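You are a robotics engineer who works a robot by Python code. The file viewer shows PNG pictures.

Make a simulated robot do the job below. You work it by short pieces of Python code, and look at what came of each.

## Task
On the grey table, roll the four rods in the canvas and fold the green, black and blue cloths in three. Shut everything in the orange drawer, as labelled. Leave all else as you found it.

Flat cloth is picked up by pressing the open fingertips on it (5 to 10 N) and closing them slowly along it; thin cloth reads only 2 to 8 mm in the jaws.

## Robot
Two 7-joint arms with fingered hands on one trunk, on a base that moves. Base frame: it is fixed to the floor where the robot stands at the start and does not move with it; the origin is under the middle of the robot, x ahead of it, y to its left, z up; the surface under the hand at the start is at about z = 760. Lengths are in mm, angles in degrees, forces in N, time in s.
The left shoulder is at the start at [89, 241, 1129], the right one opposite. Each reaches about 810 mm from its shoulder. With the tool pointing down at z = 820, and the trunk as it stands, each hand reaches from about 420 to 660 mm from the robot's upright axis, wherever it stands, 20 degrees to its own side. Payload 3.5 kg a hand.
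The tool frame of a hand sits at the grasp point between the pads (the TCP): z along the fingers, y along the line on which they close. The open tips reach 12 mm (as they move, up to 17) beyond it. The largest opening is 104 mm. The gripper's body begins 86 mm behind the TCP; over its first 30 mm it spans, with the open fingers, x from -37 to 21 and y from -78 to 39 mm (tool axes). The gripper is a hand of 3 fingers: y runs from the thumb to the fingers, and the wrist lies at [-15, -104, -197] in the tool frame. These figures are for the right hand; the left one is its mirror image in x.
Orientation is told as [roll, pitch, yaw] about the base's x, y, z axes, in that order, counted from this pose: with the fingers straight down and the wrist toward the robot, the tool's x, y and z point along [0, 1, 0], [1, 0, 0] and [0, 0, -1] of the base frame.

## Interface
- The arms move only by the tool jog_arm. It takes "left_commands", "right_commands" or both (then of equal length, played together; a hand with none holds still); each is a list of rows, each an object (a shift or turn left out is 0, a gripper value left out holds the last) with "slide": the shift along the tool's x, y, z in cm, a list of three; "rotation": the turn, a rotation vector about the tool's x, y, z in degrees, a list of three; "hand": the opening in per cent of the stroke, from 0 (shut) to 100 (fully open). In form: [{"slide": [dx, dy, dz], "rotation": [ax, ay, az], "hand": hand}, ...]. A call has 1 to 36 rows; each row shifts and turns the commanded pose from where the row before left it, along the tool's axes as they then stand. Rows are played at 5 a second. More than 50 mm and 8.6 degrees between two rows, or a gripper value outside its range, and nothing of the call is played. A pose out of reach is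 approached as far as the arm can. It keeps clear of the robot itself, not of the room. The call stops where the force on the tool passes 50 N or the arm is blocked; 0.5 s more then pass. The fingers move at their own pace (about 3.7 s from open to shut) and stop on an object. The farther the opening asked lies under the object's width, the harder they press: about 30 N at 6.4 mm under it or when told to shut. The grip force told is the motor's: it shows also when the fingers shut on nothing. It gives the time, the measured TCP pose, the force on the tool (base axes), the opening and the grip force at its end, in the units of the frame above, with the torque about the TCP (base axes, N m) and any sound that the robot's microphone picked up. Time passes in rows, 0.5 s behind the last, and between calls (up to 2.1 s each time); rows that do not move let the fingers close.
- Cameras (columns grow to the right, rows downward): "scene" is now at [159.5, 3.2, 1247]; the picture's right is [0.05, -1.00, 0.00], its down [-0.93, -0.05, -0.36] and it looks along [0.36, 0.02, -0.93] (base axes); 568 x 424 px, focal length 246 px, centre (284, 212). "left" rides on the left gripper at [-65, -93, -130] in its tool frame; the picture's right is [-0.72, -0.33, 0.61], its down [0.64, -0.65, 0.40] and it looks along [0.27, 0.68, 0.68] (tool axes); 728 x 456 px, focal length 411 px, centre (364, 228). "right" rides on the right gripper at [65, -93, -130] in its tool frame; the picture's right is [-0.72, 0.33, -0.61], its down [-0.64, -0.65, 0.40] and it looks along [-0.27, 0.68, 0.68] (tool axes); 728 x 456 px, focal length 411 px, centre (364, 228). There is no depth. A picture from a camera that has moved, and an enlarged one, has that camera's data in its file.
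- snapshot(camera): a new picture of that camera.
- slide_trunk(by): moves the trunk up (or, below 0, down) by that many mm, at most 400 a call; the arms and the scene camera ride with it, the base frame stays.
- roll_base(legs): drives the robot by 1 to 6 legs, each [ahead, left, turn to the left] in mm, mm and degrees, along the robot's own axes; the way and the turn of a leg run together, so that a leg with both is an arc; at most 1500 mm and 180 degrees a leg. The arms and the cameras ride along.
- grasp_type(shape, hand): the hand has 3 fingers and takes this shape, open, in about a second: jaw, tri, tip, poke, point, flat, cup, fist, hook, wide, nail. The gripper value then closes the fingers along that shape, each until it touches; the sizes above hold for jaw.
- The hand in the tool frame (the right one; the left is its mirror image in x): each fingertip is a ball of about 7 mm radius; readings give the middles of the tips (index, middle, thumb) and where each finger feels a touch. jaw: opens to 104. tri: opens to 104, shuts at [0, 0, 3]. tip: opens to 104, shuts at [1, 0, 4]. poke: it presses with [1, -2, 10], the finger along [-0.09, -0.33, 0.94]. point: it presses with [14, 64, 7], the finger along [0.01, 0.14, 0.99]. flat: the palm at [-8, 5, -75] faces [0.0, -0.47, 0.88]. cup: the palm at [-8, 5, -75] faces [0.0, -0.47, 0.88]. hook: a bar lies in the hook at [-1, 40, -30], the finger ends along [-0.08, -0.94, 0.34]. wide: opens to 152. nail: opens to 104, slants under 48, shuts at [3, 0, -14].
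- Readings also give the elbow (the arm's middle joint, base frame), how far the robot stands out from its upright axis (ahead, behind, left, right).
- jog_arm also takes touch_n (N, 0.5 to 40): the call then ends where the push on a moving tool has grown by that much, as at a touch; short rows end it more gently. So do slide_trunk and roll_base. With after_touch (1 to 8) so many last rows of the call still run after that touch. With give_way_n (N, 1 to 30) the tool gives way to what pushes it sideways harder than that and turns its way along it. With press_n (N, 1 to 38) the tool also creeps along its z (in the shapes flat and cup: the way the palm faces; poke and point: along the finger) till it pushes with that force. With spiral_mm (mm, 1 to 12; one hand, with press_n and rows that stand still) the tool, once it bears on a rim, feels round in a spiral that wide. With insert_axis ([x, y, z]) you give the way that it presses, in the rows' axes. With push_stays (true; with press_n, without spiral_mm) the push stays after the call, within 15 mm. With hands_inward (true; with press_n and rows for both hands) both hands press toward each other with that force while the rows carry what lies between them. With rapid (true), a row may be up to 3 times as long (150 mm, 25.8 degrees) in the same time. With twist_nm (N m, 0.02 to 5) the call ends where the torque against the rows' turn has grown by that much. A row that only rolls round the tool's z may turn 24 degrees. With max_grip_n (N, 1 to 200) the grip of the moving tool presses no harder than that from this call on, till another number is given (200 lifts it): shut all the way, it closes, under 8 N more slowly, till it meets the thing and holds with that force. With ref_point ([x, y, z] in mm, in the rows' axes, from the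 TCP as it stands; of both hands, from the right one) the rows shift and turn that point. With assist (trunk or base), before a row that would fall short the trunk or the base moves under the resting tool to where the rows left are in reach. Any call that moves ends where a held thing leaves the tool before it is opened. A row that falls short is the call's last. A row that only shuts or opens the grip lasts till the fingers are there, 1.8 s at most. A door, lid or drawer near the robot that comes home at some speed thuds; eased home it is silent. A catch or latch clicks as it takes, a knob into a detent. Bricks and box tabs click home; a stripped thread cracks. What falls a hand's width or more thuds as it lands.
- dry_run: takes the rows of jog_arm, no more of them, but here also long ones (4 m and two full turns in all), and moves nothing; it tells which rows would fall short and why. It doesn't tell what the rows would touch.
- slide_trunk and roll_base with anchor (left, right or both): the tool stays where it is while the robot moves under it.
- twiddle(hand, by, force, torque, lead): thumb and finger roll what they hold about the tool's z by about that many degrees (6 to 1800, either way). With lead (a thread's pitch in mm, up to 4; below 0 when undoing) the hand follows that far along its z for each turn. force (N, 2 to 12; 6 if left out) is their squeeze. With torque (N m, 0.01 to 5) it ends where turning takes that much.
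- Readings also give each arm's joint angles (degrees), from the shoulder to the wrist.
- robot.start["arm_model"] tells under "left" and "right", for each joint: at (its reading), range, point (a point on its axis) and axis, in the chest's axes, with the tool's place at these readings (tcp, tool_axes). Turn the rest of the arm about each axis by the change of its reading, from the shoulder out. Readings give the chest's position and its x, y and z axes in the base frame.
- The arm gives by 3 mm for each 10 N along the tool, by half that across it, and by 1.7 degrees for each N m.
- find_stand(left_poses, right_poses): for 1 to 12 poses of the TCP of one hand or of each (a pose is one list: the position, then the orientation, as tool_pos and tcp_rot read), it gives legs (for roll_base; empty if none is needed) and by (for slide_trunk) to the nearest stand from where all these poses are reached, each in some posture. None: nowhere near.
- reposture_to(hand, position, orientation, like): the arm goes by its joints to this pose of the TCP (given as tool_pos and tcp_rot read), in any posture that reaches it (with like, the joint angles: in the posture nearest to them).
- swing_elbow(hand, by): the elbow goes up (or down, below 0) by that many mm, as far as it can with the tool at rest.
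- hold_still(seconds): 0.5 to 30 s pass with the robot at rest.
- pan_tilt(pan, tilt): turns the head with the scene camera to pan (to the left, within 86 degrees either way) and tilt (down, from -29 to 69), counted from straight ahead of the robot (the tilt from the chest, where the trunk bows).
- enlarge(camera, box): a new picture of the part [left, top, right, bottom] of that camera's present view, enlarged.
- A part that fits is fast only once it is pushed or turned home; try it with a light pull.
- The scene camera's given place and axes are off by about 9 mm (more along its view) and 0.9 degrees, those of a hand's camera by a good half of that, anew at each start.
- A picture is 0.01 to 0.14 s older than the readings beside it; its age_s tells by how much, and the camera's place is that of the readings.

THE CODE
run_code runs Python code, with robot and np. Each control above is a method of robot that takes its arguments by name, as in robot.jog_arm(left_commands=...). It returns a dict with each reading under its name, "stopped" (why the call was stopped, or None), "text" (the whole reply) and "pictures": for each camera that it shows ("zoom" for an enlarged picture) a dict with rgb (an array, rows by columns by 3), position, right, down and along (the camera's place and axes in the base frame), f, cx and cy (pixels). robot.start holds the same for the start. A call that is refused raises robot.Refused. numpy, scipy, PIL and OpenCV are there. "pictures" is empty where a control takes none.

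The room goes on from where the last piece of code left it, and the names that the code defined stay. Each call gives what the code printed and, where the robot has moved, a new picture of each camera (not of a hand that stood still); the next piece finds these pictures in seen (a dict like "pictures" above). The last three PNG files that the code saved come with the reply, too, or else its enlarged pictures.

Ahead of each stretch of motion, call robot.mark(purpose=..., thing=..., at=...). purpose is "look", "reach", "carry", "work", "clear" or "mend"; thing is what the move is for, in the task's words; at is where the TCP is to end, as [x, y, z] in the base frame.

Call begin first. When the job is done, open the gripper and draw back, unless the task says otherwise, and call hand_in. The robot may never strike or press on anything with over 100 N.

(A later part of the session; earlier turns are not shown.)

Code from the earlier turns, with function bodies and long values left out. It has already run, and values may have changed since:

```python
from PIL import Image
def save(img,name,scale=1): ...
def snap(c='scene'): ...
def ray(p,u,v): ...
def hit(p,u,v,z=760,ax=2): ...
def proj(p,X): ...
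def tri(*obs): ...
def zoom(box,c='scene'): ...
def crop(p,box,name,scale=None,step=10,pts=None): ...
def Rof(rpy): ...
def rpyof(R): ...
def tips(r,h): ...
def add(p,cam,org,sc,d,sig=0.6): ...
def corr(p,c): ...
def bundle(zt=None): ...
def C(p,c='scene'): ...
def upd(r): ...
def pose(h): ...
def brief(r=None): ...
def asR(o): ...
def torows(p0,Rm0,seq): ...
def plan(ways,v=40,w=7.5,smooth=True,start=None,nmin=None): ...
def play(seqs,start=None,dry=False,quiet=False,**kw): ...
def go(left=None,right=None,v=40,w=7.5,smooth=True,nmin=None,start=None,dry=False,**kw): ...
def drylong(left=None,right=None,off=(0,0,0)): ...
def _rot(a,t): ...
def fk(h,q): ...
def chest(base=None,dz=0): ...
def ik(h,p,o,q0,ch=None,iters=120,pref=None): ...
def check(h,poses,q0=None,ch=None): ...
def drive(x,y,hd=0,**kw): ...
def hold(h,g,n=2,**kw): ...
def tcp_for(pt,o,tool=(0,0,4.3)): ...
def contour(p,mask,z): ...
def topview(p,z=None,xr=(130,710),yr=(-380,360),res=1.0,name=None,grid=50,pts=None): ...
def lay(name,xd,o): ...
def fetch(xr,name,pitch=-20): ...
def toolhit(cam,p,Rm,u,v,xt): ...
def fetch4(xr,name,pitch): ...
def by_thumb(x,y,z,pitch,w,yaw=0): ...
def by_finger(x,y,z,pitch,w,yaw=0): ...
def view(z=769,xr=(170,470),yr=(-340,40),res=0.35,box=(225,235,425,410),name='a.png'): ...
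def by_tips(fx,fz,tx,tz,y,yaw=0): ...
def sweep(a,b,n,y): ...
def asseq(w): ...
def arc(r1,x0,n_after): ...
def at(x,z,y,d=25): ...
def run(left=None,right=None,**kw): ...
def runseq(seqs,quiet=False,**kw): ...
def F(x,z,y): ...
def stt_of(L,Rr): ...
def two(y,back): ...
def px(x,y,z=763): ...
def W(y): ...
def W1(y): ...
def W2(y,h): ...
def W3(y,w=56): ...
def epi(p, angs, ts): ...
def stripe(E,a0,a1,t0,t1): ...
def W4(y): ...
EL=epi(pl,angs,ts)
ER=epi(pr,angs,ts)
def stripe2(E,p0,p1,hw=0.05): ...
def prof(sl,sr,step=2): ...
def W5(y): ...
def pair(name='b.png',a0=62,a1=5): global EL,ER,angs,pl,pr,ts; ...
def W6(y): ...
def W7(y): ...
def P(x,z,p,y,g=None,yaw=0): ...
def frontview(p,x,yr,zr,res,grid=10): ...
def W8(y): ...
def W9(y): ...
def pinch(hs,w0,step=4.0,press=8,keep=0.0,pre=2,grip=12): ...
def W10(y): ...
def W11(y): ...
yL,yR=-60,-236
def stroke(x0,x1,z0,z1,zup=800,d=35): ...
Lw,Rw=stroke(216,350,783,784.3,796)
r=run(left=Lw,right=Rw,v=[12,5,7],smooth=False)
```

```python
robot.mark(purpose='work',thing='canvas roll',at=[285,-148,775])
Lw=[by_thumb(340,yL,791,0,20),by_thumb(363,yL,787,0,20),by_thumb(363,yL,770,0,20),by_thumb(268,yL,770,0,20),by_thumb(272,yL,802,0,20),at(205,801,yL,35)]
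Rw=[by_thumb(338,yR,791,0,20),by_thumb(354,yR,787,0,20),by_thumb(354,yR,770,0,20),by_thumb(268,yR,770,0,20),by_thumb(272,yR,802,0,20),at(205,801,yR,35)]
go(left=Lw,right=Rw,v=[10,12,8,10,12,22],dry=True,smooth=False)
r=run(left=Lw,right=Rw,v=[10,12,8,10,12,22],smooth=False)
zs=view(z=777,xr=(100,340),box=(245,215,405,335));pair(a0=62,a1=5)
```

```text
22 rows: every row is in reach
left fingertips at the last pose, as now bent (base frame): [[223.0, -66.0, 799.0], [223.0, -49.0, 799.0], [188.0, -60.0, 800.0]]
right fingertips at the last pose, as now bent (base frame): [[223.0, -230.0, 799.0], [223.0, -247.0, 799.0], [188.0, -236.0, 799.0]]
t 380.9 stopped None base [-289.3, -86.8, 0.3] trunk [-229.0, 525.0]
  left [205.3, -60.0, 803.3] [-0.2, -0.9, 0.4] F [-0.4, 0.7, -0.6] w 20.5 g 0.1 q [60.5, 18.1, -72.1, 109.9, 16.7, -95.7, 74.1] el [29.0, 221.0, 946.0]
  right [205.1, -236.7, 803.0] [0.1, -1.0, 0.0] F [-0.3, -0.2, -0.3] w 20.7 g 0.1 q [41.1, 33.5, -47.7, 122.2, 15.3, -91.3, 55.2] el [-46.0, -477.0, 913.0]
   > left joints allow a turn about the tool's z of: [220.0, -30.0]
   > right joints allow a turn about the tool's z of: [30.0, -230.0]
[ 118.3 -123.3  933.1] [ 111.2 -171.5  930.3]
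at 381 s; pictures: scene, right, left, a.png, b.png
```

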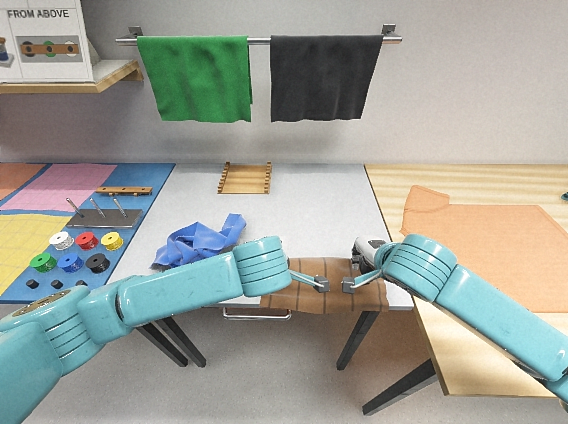

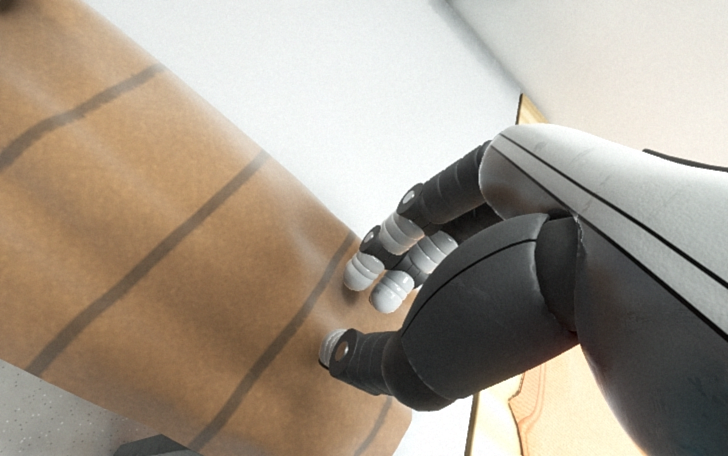

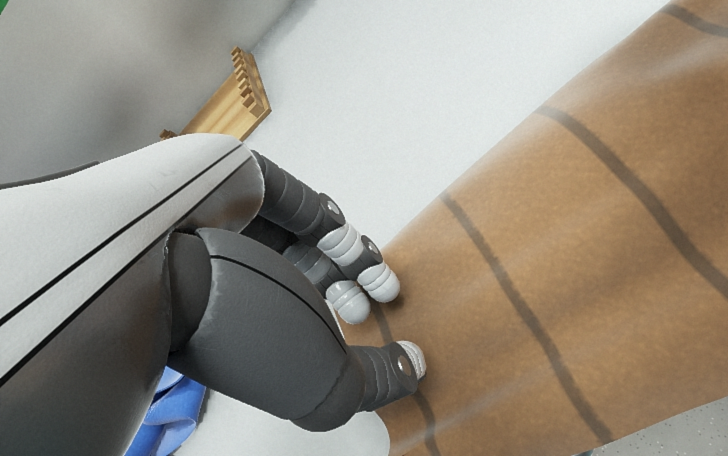

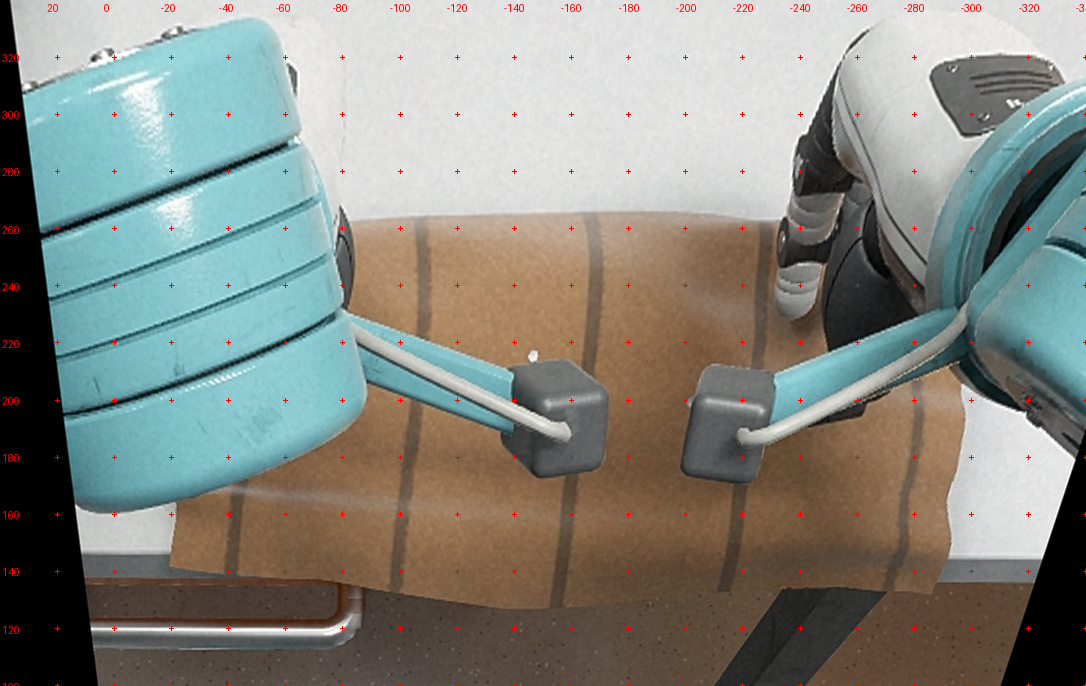

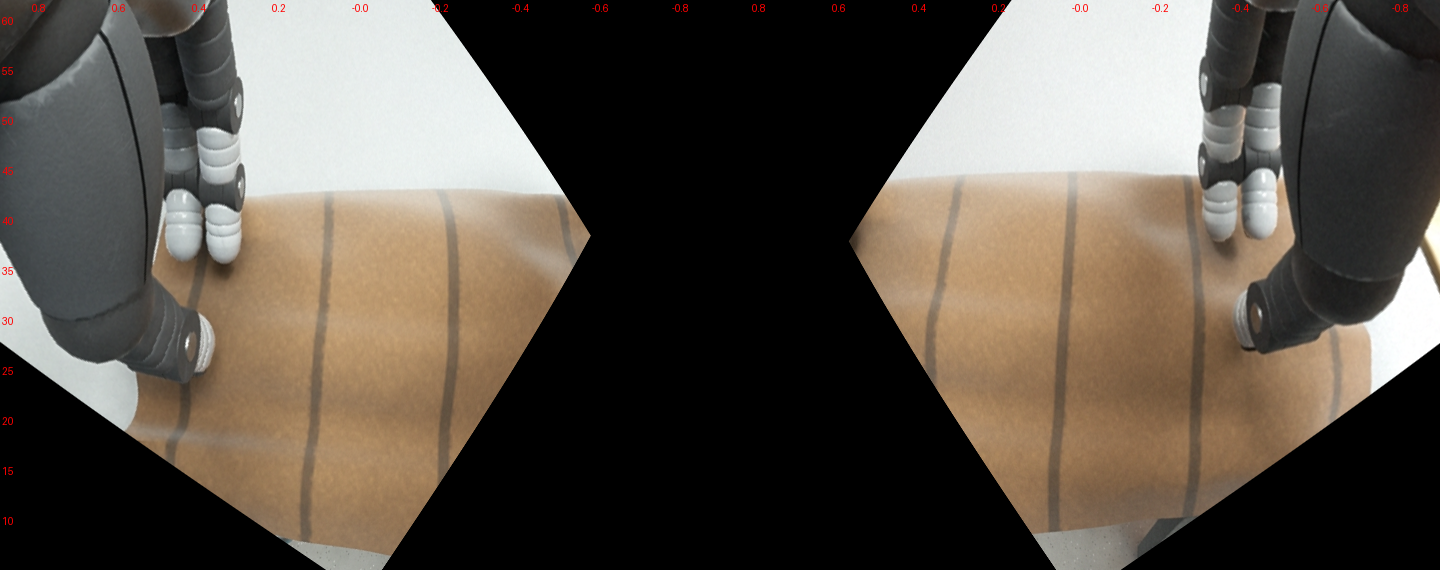

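```python
import inspect
brief()
p=snap('scene'); Image.fromarray(p['rgb']).resize((1136,848)).save('s.png')
```

```text
t 380.9 stopped None base [-289.3, -86.8, 0.3] trunk [-229.0, 525.0]
  left [205.3, -60.0, 803.3] [-0.2, -0.9, 0.4] F [-0.4, 0.7, -0.6] w 20.5 g 0.1 q [60.5, 18.1, -72.1, 109.9, 16.7, -95.7, 74.1] el [29.0, 221.0, 946.0]
  right [205.1, -236.7, 803.0] [0.1, -1.0, 0.0] F [-0.3, -0.2, -0.3] w 20.7 g 0.1 q [41.1, 33.5, -47.7, 122.2, 15.3, -91.3, 55.2] el [-46.0, -477.0, 913.0]
   > left joints allow a turn about the tool's z of: [220.0, -30.0]
   > right joints allow a turn about the tool's z of: [30.0, -230.0]
at 381 s; pictures: s.png
```

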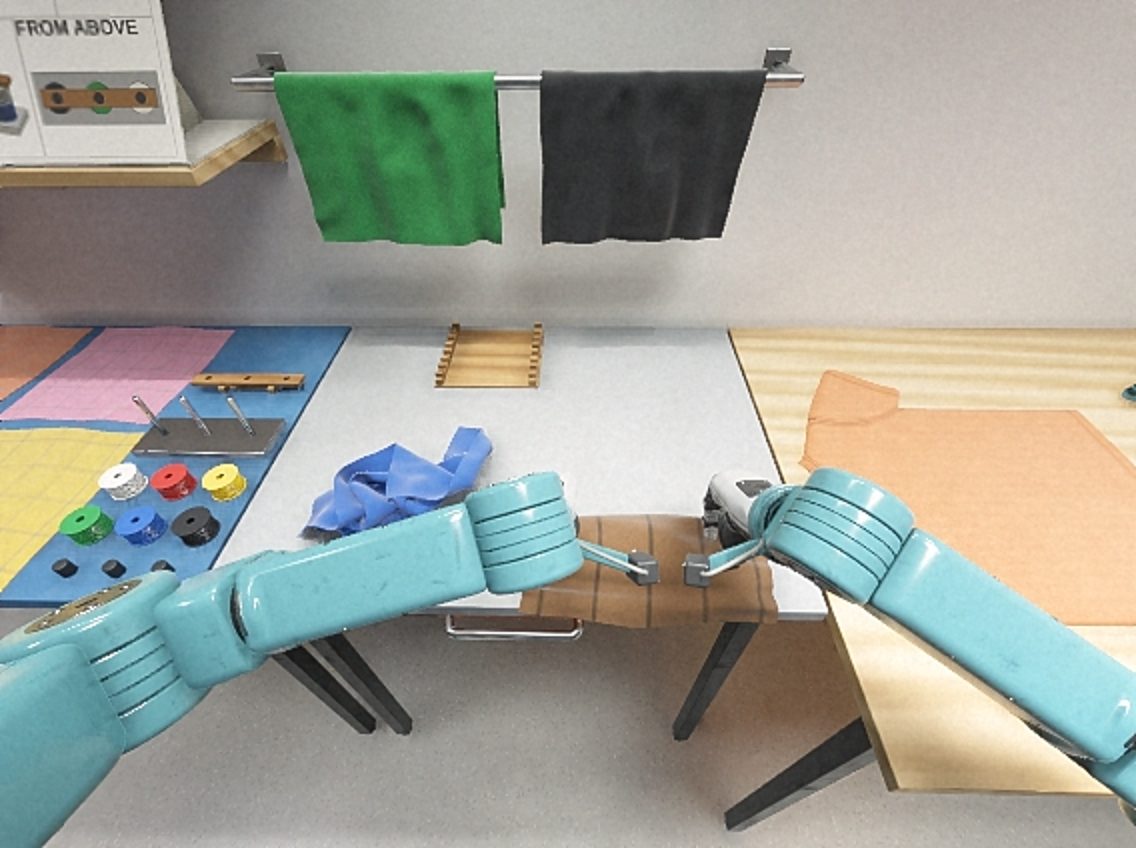

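```python
pair('b.png')
a=snap('left');b=snap('right')
Image.fromarray(np.hstack([a['rgb'],b['rgb']])).save('c.png')
view(z=775,xr=(100,400),yr=(-340,40),box=(235,225,425,345))
```

```text
[ 118.3 -123.3  933.1] [ 111.2 -171.5  930.3]
at 381 s; pictures: b.png, c.png, a.png
```

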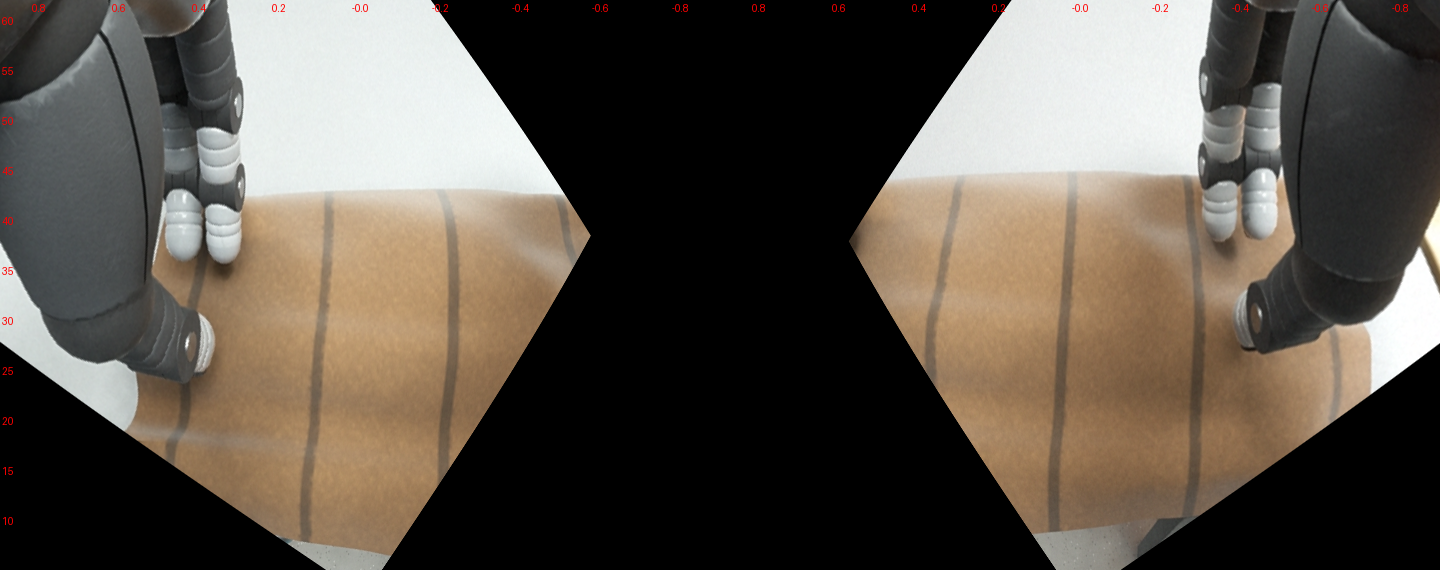

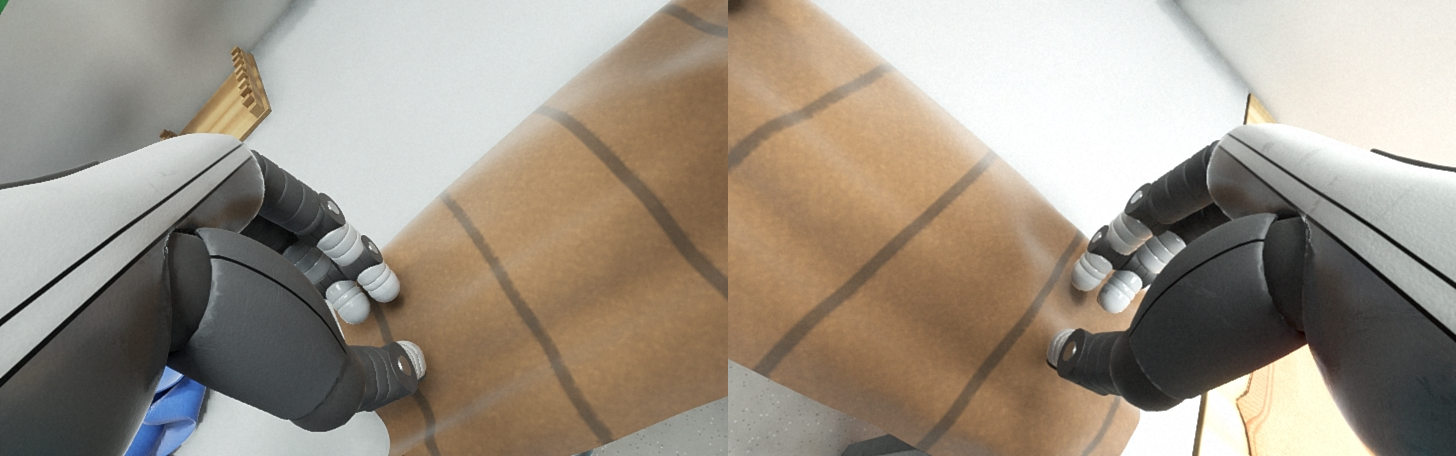

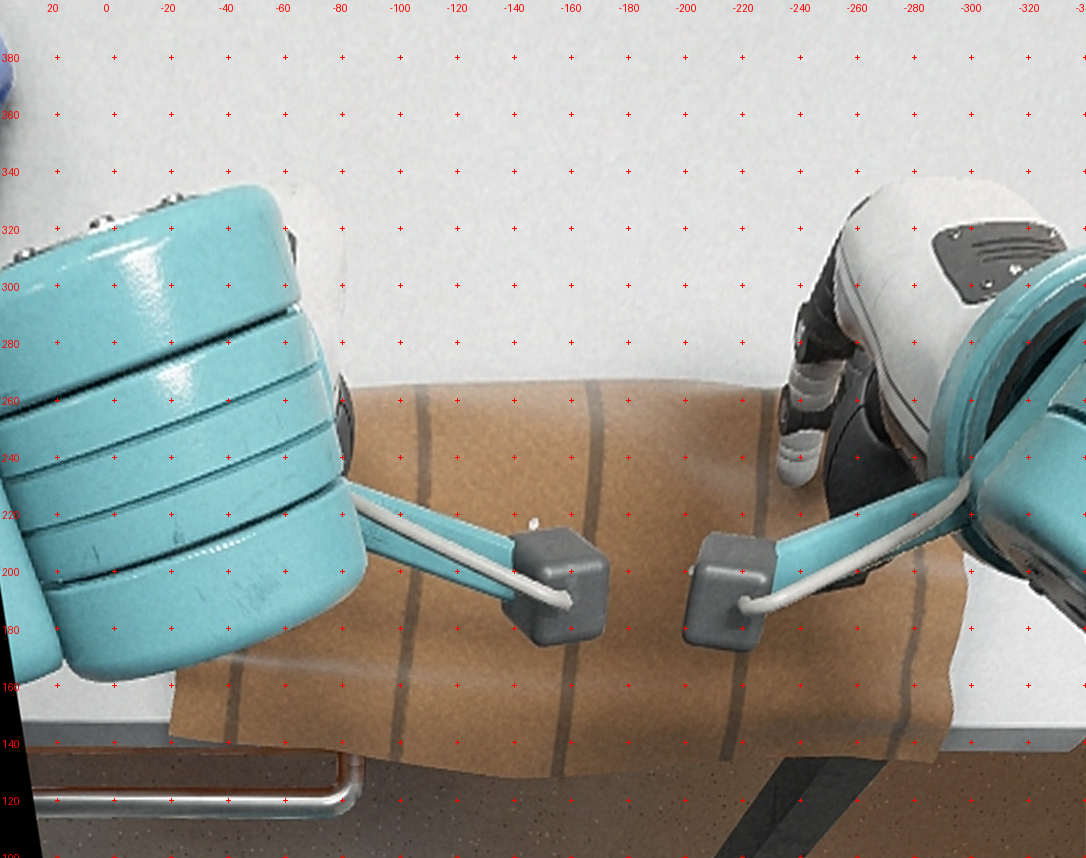

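```python
robot.mark(purpose='work',thing='canvas with the four rods',at=[332,-148,789])
Lw,Rw=stroke(196,332,784.5,785.5,zup=796)
r=run(left=Lw,right=Rw,v=[12,5,7],smooth=False)
pair('b.png')
view(z=775,xr=(130,430),yr=(-340,40),box=(235,215,425,335))
```

```text
t 386.5 stopped None base [-289.3, -86.8, 0.3] trunk [-229.0, 525.0]
  left [333.3, -60.9, 788.5] [0.3, -1.3, -0.2] F [-0.6, 0.1, -0.4] w 22.2 g 0.0 q [68.6, 9.9, -69.6, 76.4, 22.4, -75.1, 61.7] el [60.0, 179.0, 978.0]
  right [333.6, -235.9, 789.2] [0.1, -0.8, 0.0] F [-0.6, 0.6, 1.8] w 18.4 g 0.0 q [54.3, 23.3, -47.2, 89.1, 20.1, -76.3, 43.9] el [14.0, -427.0, 936.0]
   > left joints allow a turn about the tool's z of: [90.0, -60.0]
   > right joints allow a turn about the tool's z of: [90.0, -100.0]
[ 244.7 -124.4  917. ] [ 240.1 -170.6  916.8]
at 387 s; pictures: scene, right, left, b.png, a.png
```

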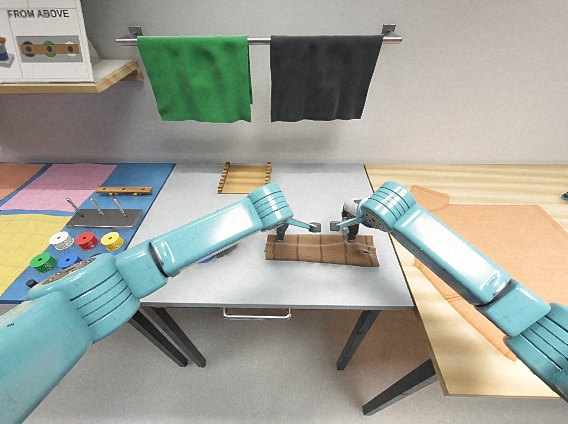

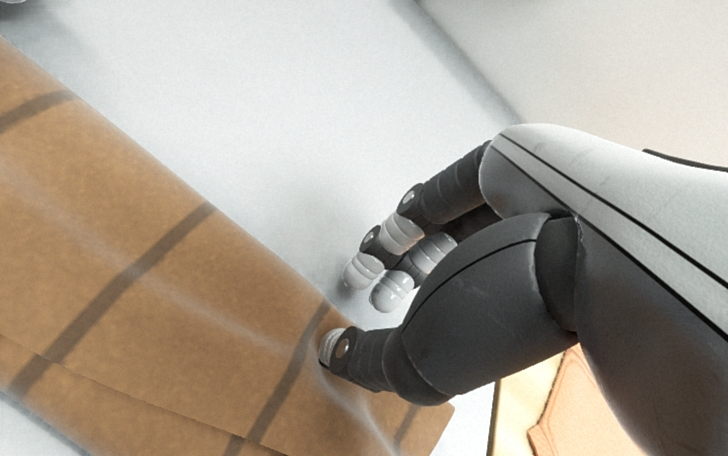

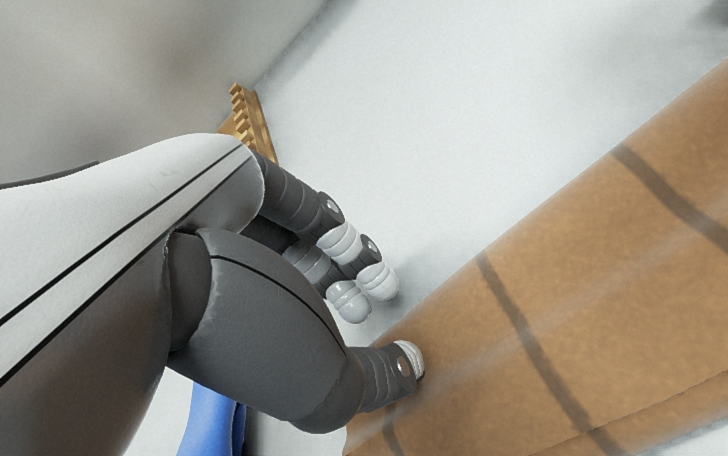

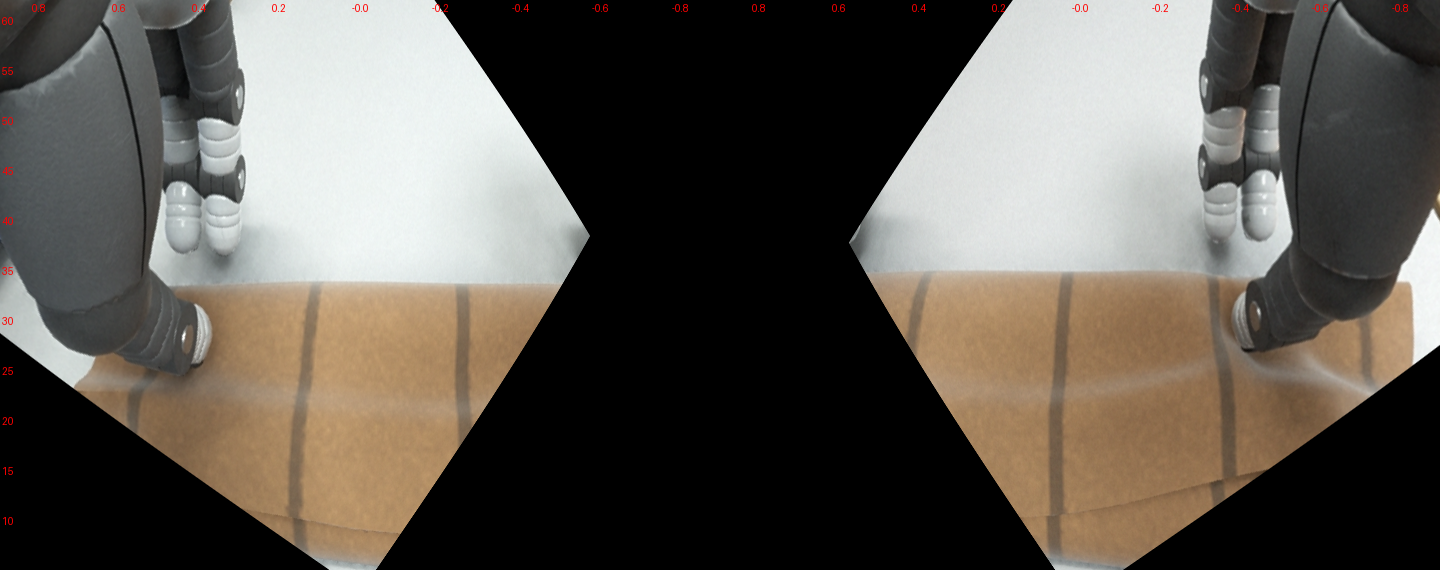

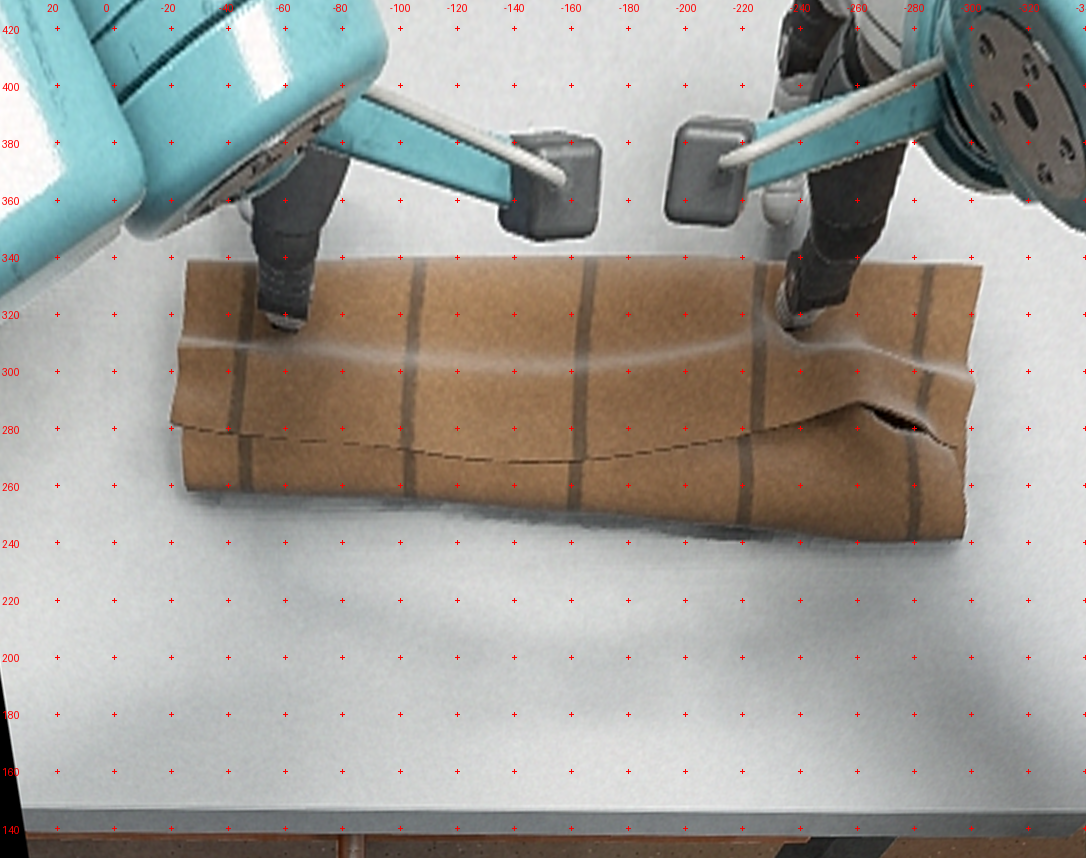

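```python
robot.mark(purpose='work',thing='canvas roll',at=[285,-148,773])
def slideback(nose,to,zup=792):
    f=lambda y:[by_thumb(nose-15,y,zup,0,20),by_thumb(nose+13,y,zup-3,0,20),by_thumb(nose+15,y,770,0,20),by_thumb(to+8,y,770,0,20),by_thumb(to+12,y,800,0,20)]
    return f(yL),f(yR)
Lw,Rw=slideback(338,262)
r=run(left=Lw,right=Rw,v=[10,14,8,10,14],smooth=False)
view(z=775,xr=(130,430),yr=(-340,40),box=(235,215,425,335))
```

```text
t 390.1 stopped None base [-289.3, -86.8, 0.3] trunk [-229.0, 525.0]
  left [291.2, -59.4, 803.6] [-0.2, 0.2, -0.2] F [-0.6, 0.4, -0.2] w 20.1 g 0.0 q [66.5, 13.8, -68.5, 89.5, 22.7, -83.7, 64.6] el [52.0, 200.0, 969.0]
  right [291.4, -235.6, 802.0] [0.1, -0.3, 0.0] F [-0.3, -0.1, -0.2] w 20.1 g 0.2 q [50.6, 26.9, -46.6, 101.6, 19.7, -83.4, 47.4] el [-3.0, -445.0, 928.0]
   > left joints allow a turn about the tool's z of: [110.0, -80.0]
   > right joints allow a turn about the tool's z of: [60.0, -130.0]
at 390 s; pictures: scene, right, left, a.png
```

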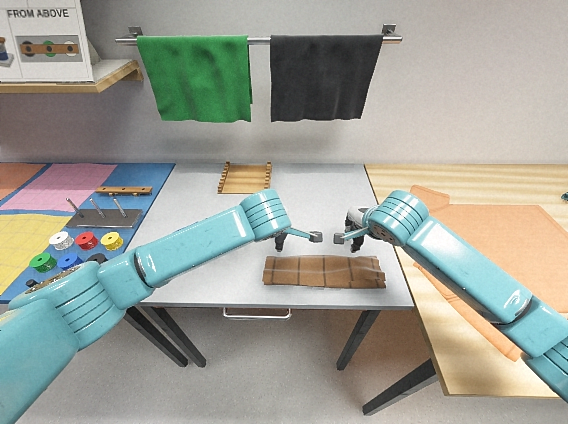

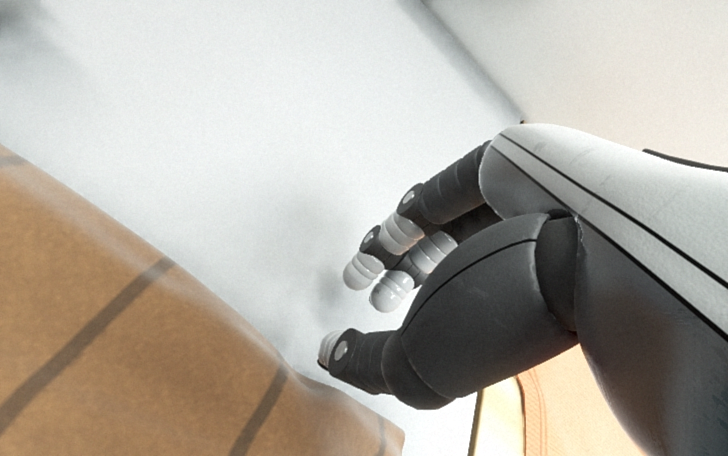

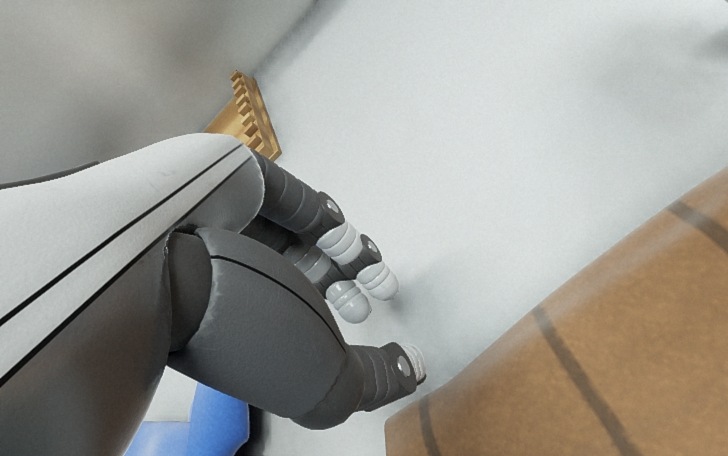

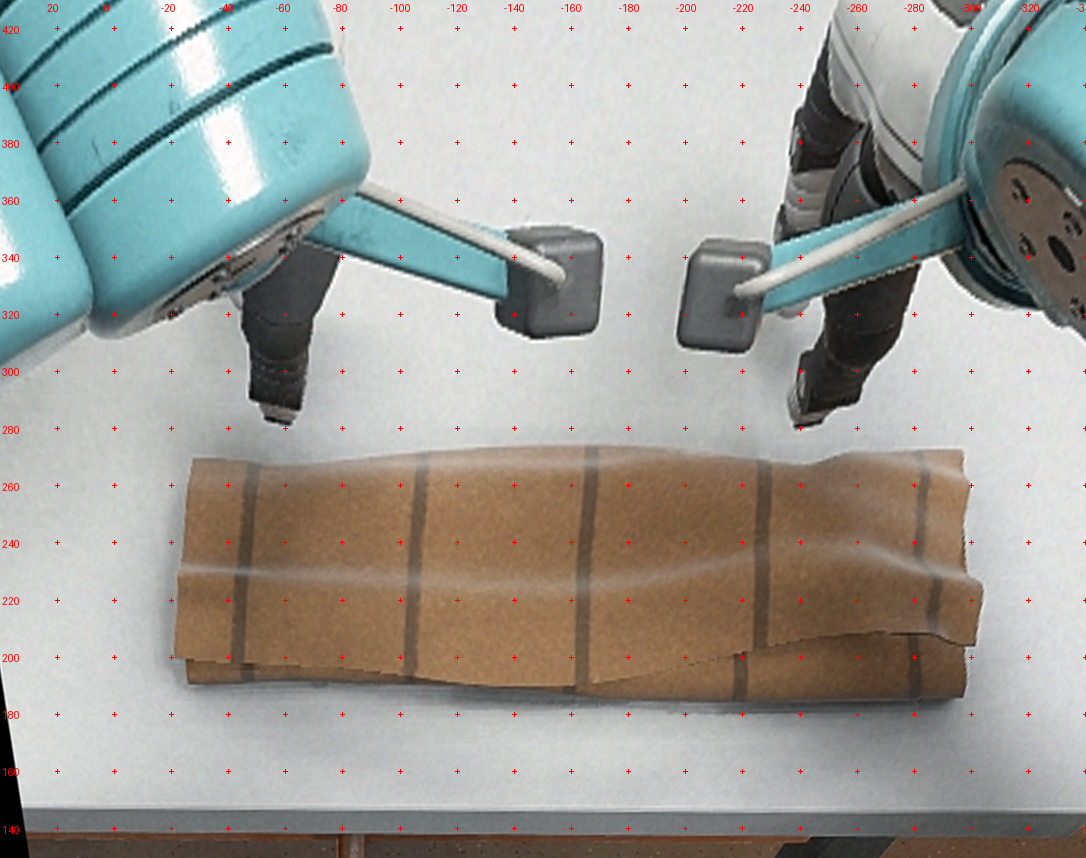

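```python
robot.mark(purpose='reach',thing='canvas roll',at=[205,-148,808])
f=lambda y:[at(262,809,y,35),at(205,805,y,35)]
r=run(left=f(yL),right=f(yR),v=[20,22])
pair('b.png')
```

```text
t 391.7 stopped None base [-289.3, -86.8, 0.3] trunk [-229.0, 525.0]
  left [205.9, -60.7, 808.5] [0.2, -1.0, 0.4] F [0.7, 0.3, -0.4] w 19.9 g 0.0 q [61.2, 17.7, -72.2, 110.0, 17.0, -96.6, 74.1] el [32.0, 219.0, 949.0]
  right [205.8, -236.8, 808.2] [-0.4, -0.9, 0.0] F [0.2, -0.1, -0.4] w 20.1 g 0.1 q [41.4, 32.8, -47.1, 122.3, 15.4, -92.7, 54.2] el [-44.0, -474.0, 913.0]
   > left joints allow a turn about the tool's z of: [220.0, -30.0]
   > right joints allow a turn about the tool's z of: [30.0, -230.0]
[ 118.5 -124.8  937.5] [ 112.1 -170.6  935.1]
at 392 s; pictures: scene, right, left, b.png
```

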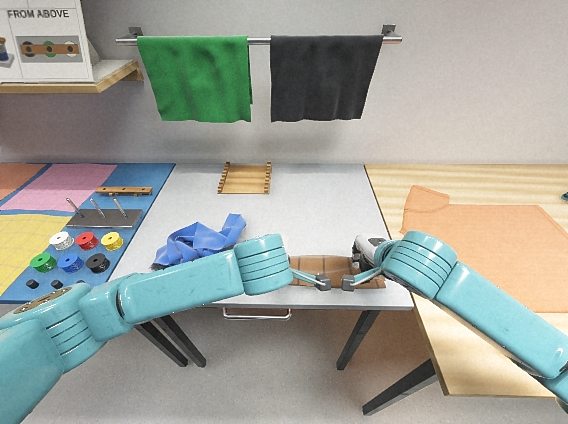

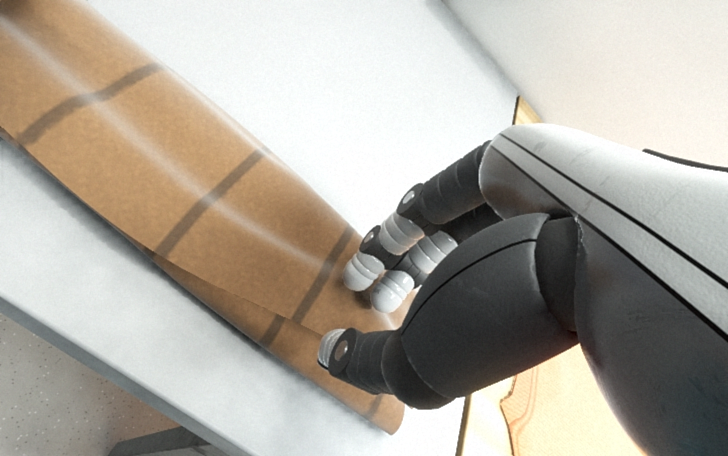

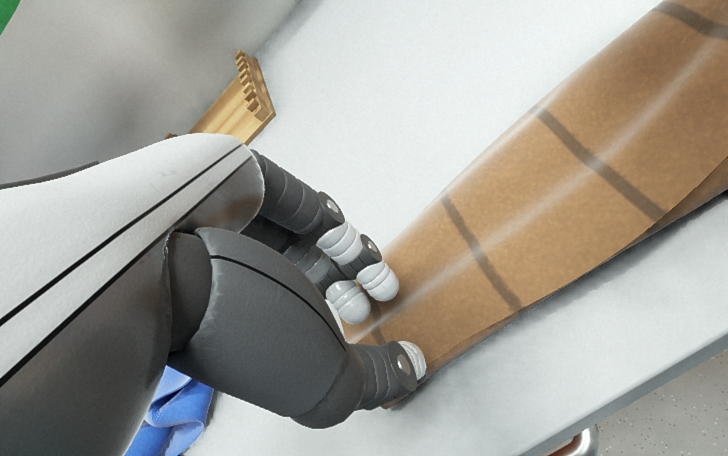

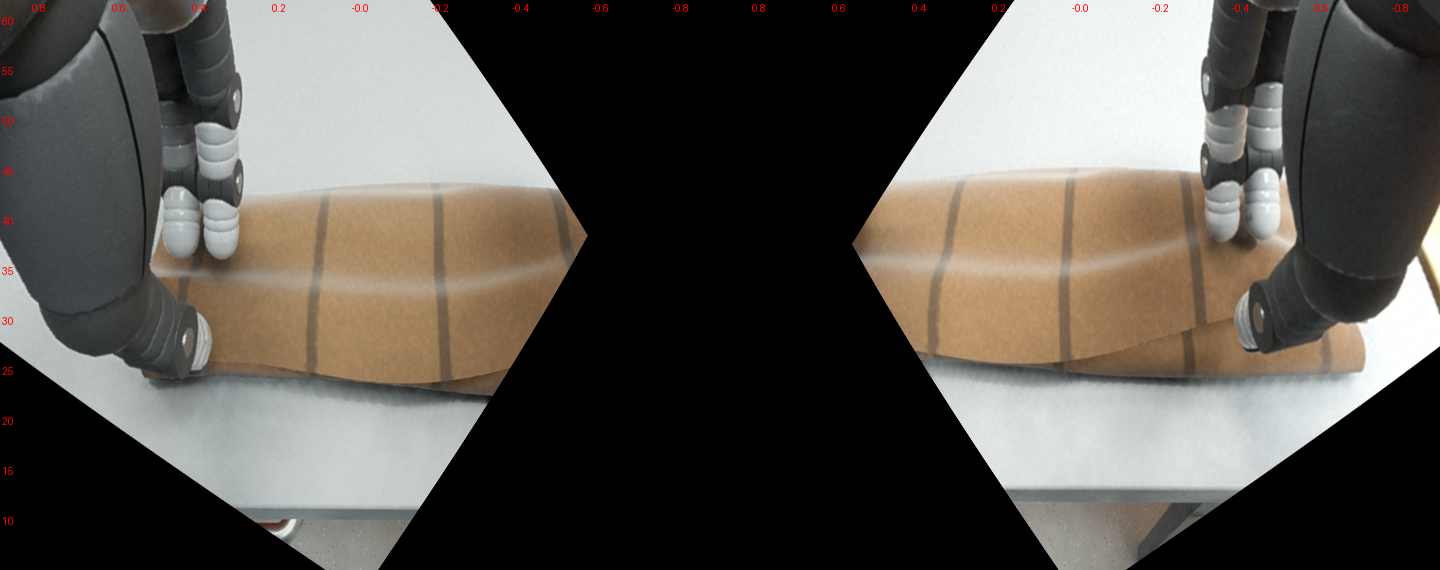

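```python
def tt(u,k=0): return 0.9-(u-720*k)*0.0025
def aa(v): return 62-v/10
sl=stripe2(EL,(aa(370),tt(311)),(aa(197),tt(324)),0.04);sr=stripe2(ER,(aa(352),tt(930,1)),(aa(183),tt(957,1)),0.045);prof(sl,sr,2)
sl=stripe2(EL,(aa(378),tt(446)),(aa(186),tt(436)),0.04);sr=stripe2(ER,(aa(358),tt(1063,1)),(aa(172),tt(1071,1)),0.04);prof(sl,sr,2)
```

```text
[ 198.4 -101.9  770.1] [ 200.7 -102.3  772.6] [ 203.7 -102.   773.9] [ 206.7 -102.   775.1] [ 209.4 -102.4  776.9] [ 212.7 -102.3  777.7] [ 216.2 -102.4  778.1] [ 220.1 -102.8  778.1] [ 224.9 -102.7  776.8] [ 230.5 -103.4  774.5] [ 235.3 -103.5  773.9] [ 239.  -103.6  774.7] [ 242.7 -103.8  775.7] [ 245.7 -104.6  777.7] [ 249.2 -105.1  778.9] [ 253.8 -105.3  779.2] [ 258.7 -105.6  779.1] 
[ 194.5 -164.   770.8] [ 197.3 -163.7  772.3] [ 200.3 -163.4  773.5] [ 203.5 -163.3  774.3] [ 206.4 -163.3  775.6] [ 209.4 -163.   776.9] [ 212.6 -163.   777.9] [ 215.6 -162.8  779.1] [ 219.5 -163.1  779. ] [ 225.3 -163.4  776.2] [ 230.3 -163.8  775. ] [ 233.9 -163.9  775.7] [ 237.8 -164.   776.3] [ 241.3 -164.3  777.4] [ 244.4 -164.4  779.2] [ 248.1 -164.7  780.3] [ 252.  -165.   781.2] [ 256.  -165.2  782.1] [ 261.8 -165.7  781.2]
at 392 s; pictures: none, as the robot has not moved
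```

```python
robot.mark(purpose='work',thing='canvas roll',at=[340,-148,789])
Lw,Rw=stroke(197,340,784.5,785.0,zup=796)
r=run(left=Lw,right=Rw,v=[12,5,7],smooth=False)
pair('b.png')
view(z=775,xr=(130,430),yr=(-340,40),box=(235,215,425,335))
```

```text
t 397.0 stopped None base [-289.3, -86.8, 0.3] trunk [-229.0, 525.0]
  left [339.6, -60.1, 788.4] [-0.3, -0.9, -0.1] F [-1.2, -0.7, 0.1] w 21.3 g 0.0 q [69.0, 9.6, -69.0, 74.5, 23.3, -73.8, 60.7] el [61.0, 178.0, 980.0]
  right [339.6, -235.1, 788.6] [0.2, -0.8, 0.0] F [-0.5, -0.1, 0.0] w 19.6 g 0.1 q [55.2, 22.7, -47.6, 87.2, 20.6, -75.4, 43.6] el [18.0, -425.0, 939.0]
   > left joints allow a turn about the tool's z of: [90.0, -60.0]
   > right joints allow a turn about the tool's z of: [90.0, -90.0]
[ 251.9 -122.3  918.2] [ 246.  -170.   916.4]
at 397 s; pictures: scene, right, left, b.png, a.png
```

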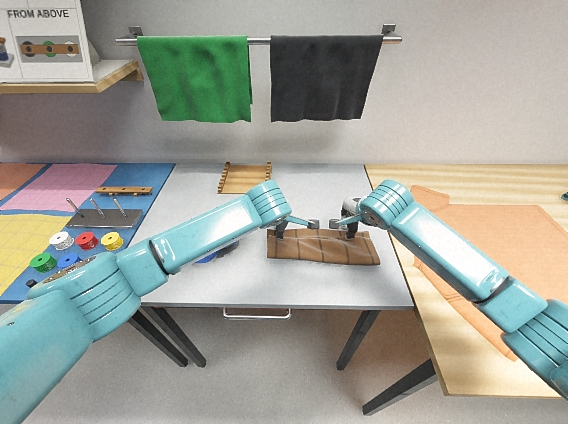

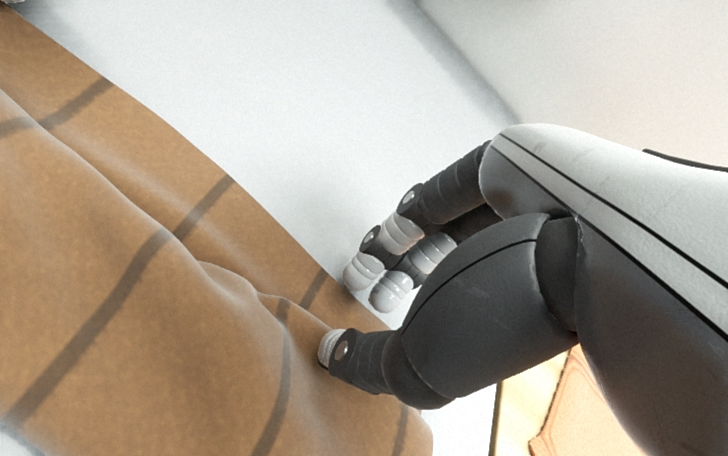

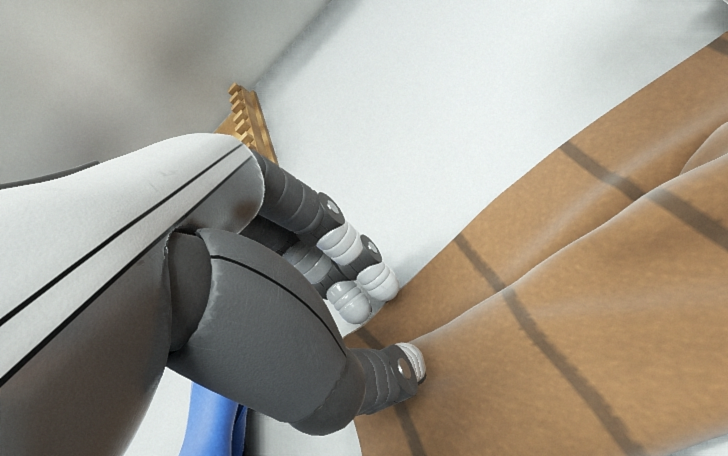

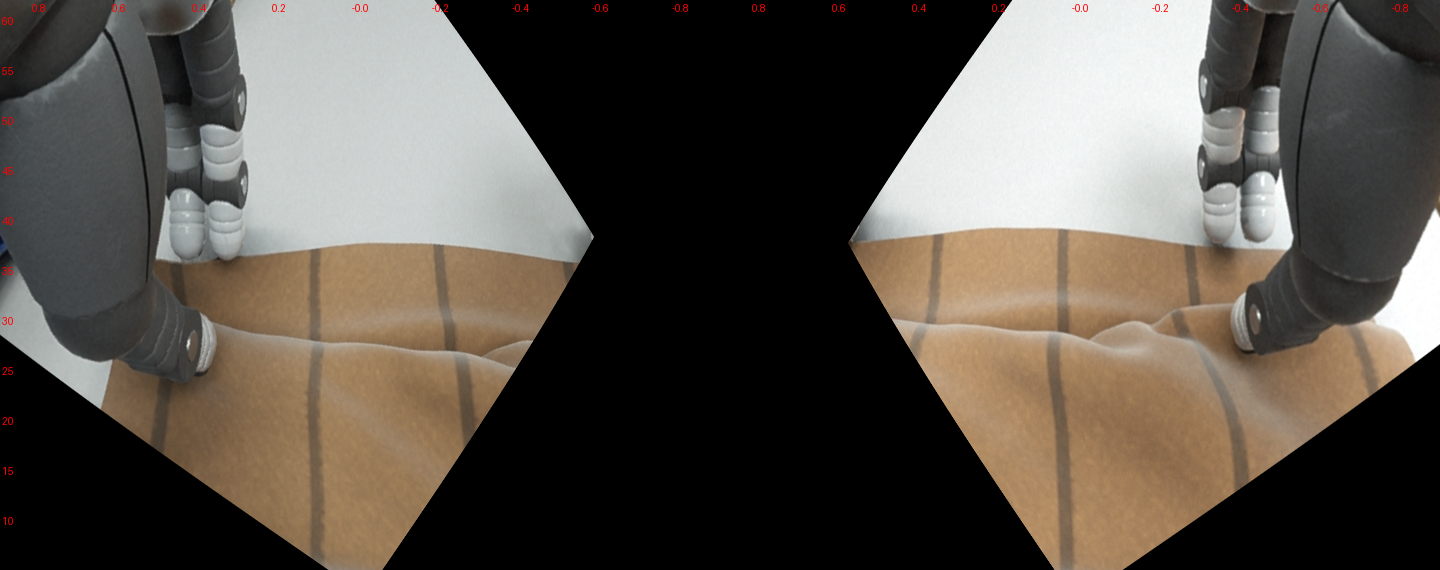

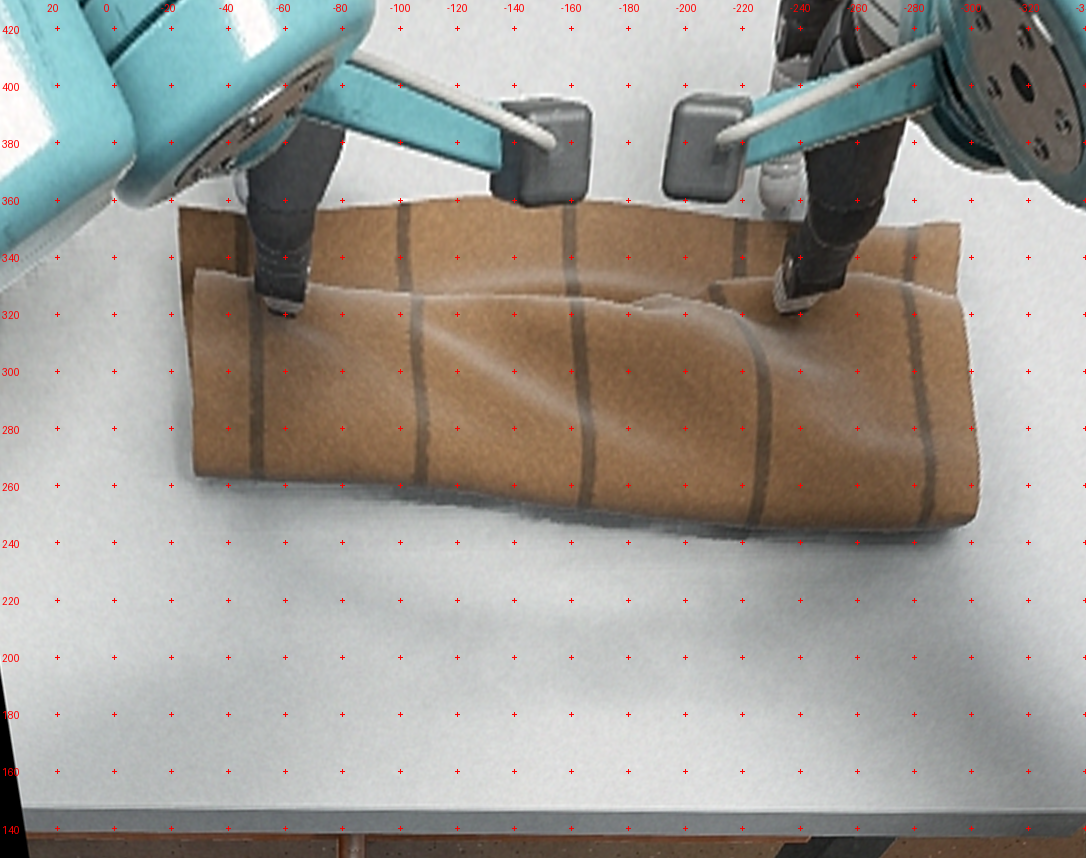

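```python
robot.mark(purpose='reach',thing='canvas roll',at=[265,-148,808])
f=lambda y:[at(338,803,y,35),at(310,808,y,35),at(266,805,y,35)]
r=run(left=f(yL),right=f(yR),v=[10,18,18])
pair('b.png')
drylong(left=[at(392,785,yL,35)[:2]],right=[at(392,785,yR,35)[:2]])
```

```text
t 399.2 stopped None base [-289.3, -86.8, 0.3] trunk [-229.0, 525.0]
  left [266.0, -60.6, 807.7] [0.2, -1.0, -0.1] F [0.4, 0.3, -0.4] w 19.0 g 0.1 q [65.7, 15.6, -70.7, 96.7, 21.0, -87.5, 68.7] el [48.0, 209.0, 967.0]
  right [266.0, -236.4, 808.4] [0.1, -1.3, 0.0] F [0.2, 0.7, -0.1] w 19.6 g 0.0 q [47.9, 29.3, -46.7, 109.1, 18.5, -86.2, 50.0] el [-16.0, -457.0, 924.0]
   > left joints allow a turn about the tool's z of: [130.0, -100.0]
   > right joints allow a turn about the tool's z of: [50.0, -170.0]
[ 178.2 -123.8  936.8] [ 171.5 -171.3  935.2]
every row is in reach
left fingertips at the last pose, as now bent (base frame): [[410.0, -66.0, 785.0], [410.0, -49.0, 785.0], [375.0, -60.0, 785.0]]
right fingertips at the last pose, as now bent (base frame): [[409.0, -230.0, 785.0], [409.0, -247.0, 785.0], [374.0, -236.0, 785.0]]
at 399 s; pictures: scene, right, left, b.png
```

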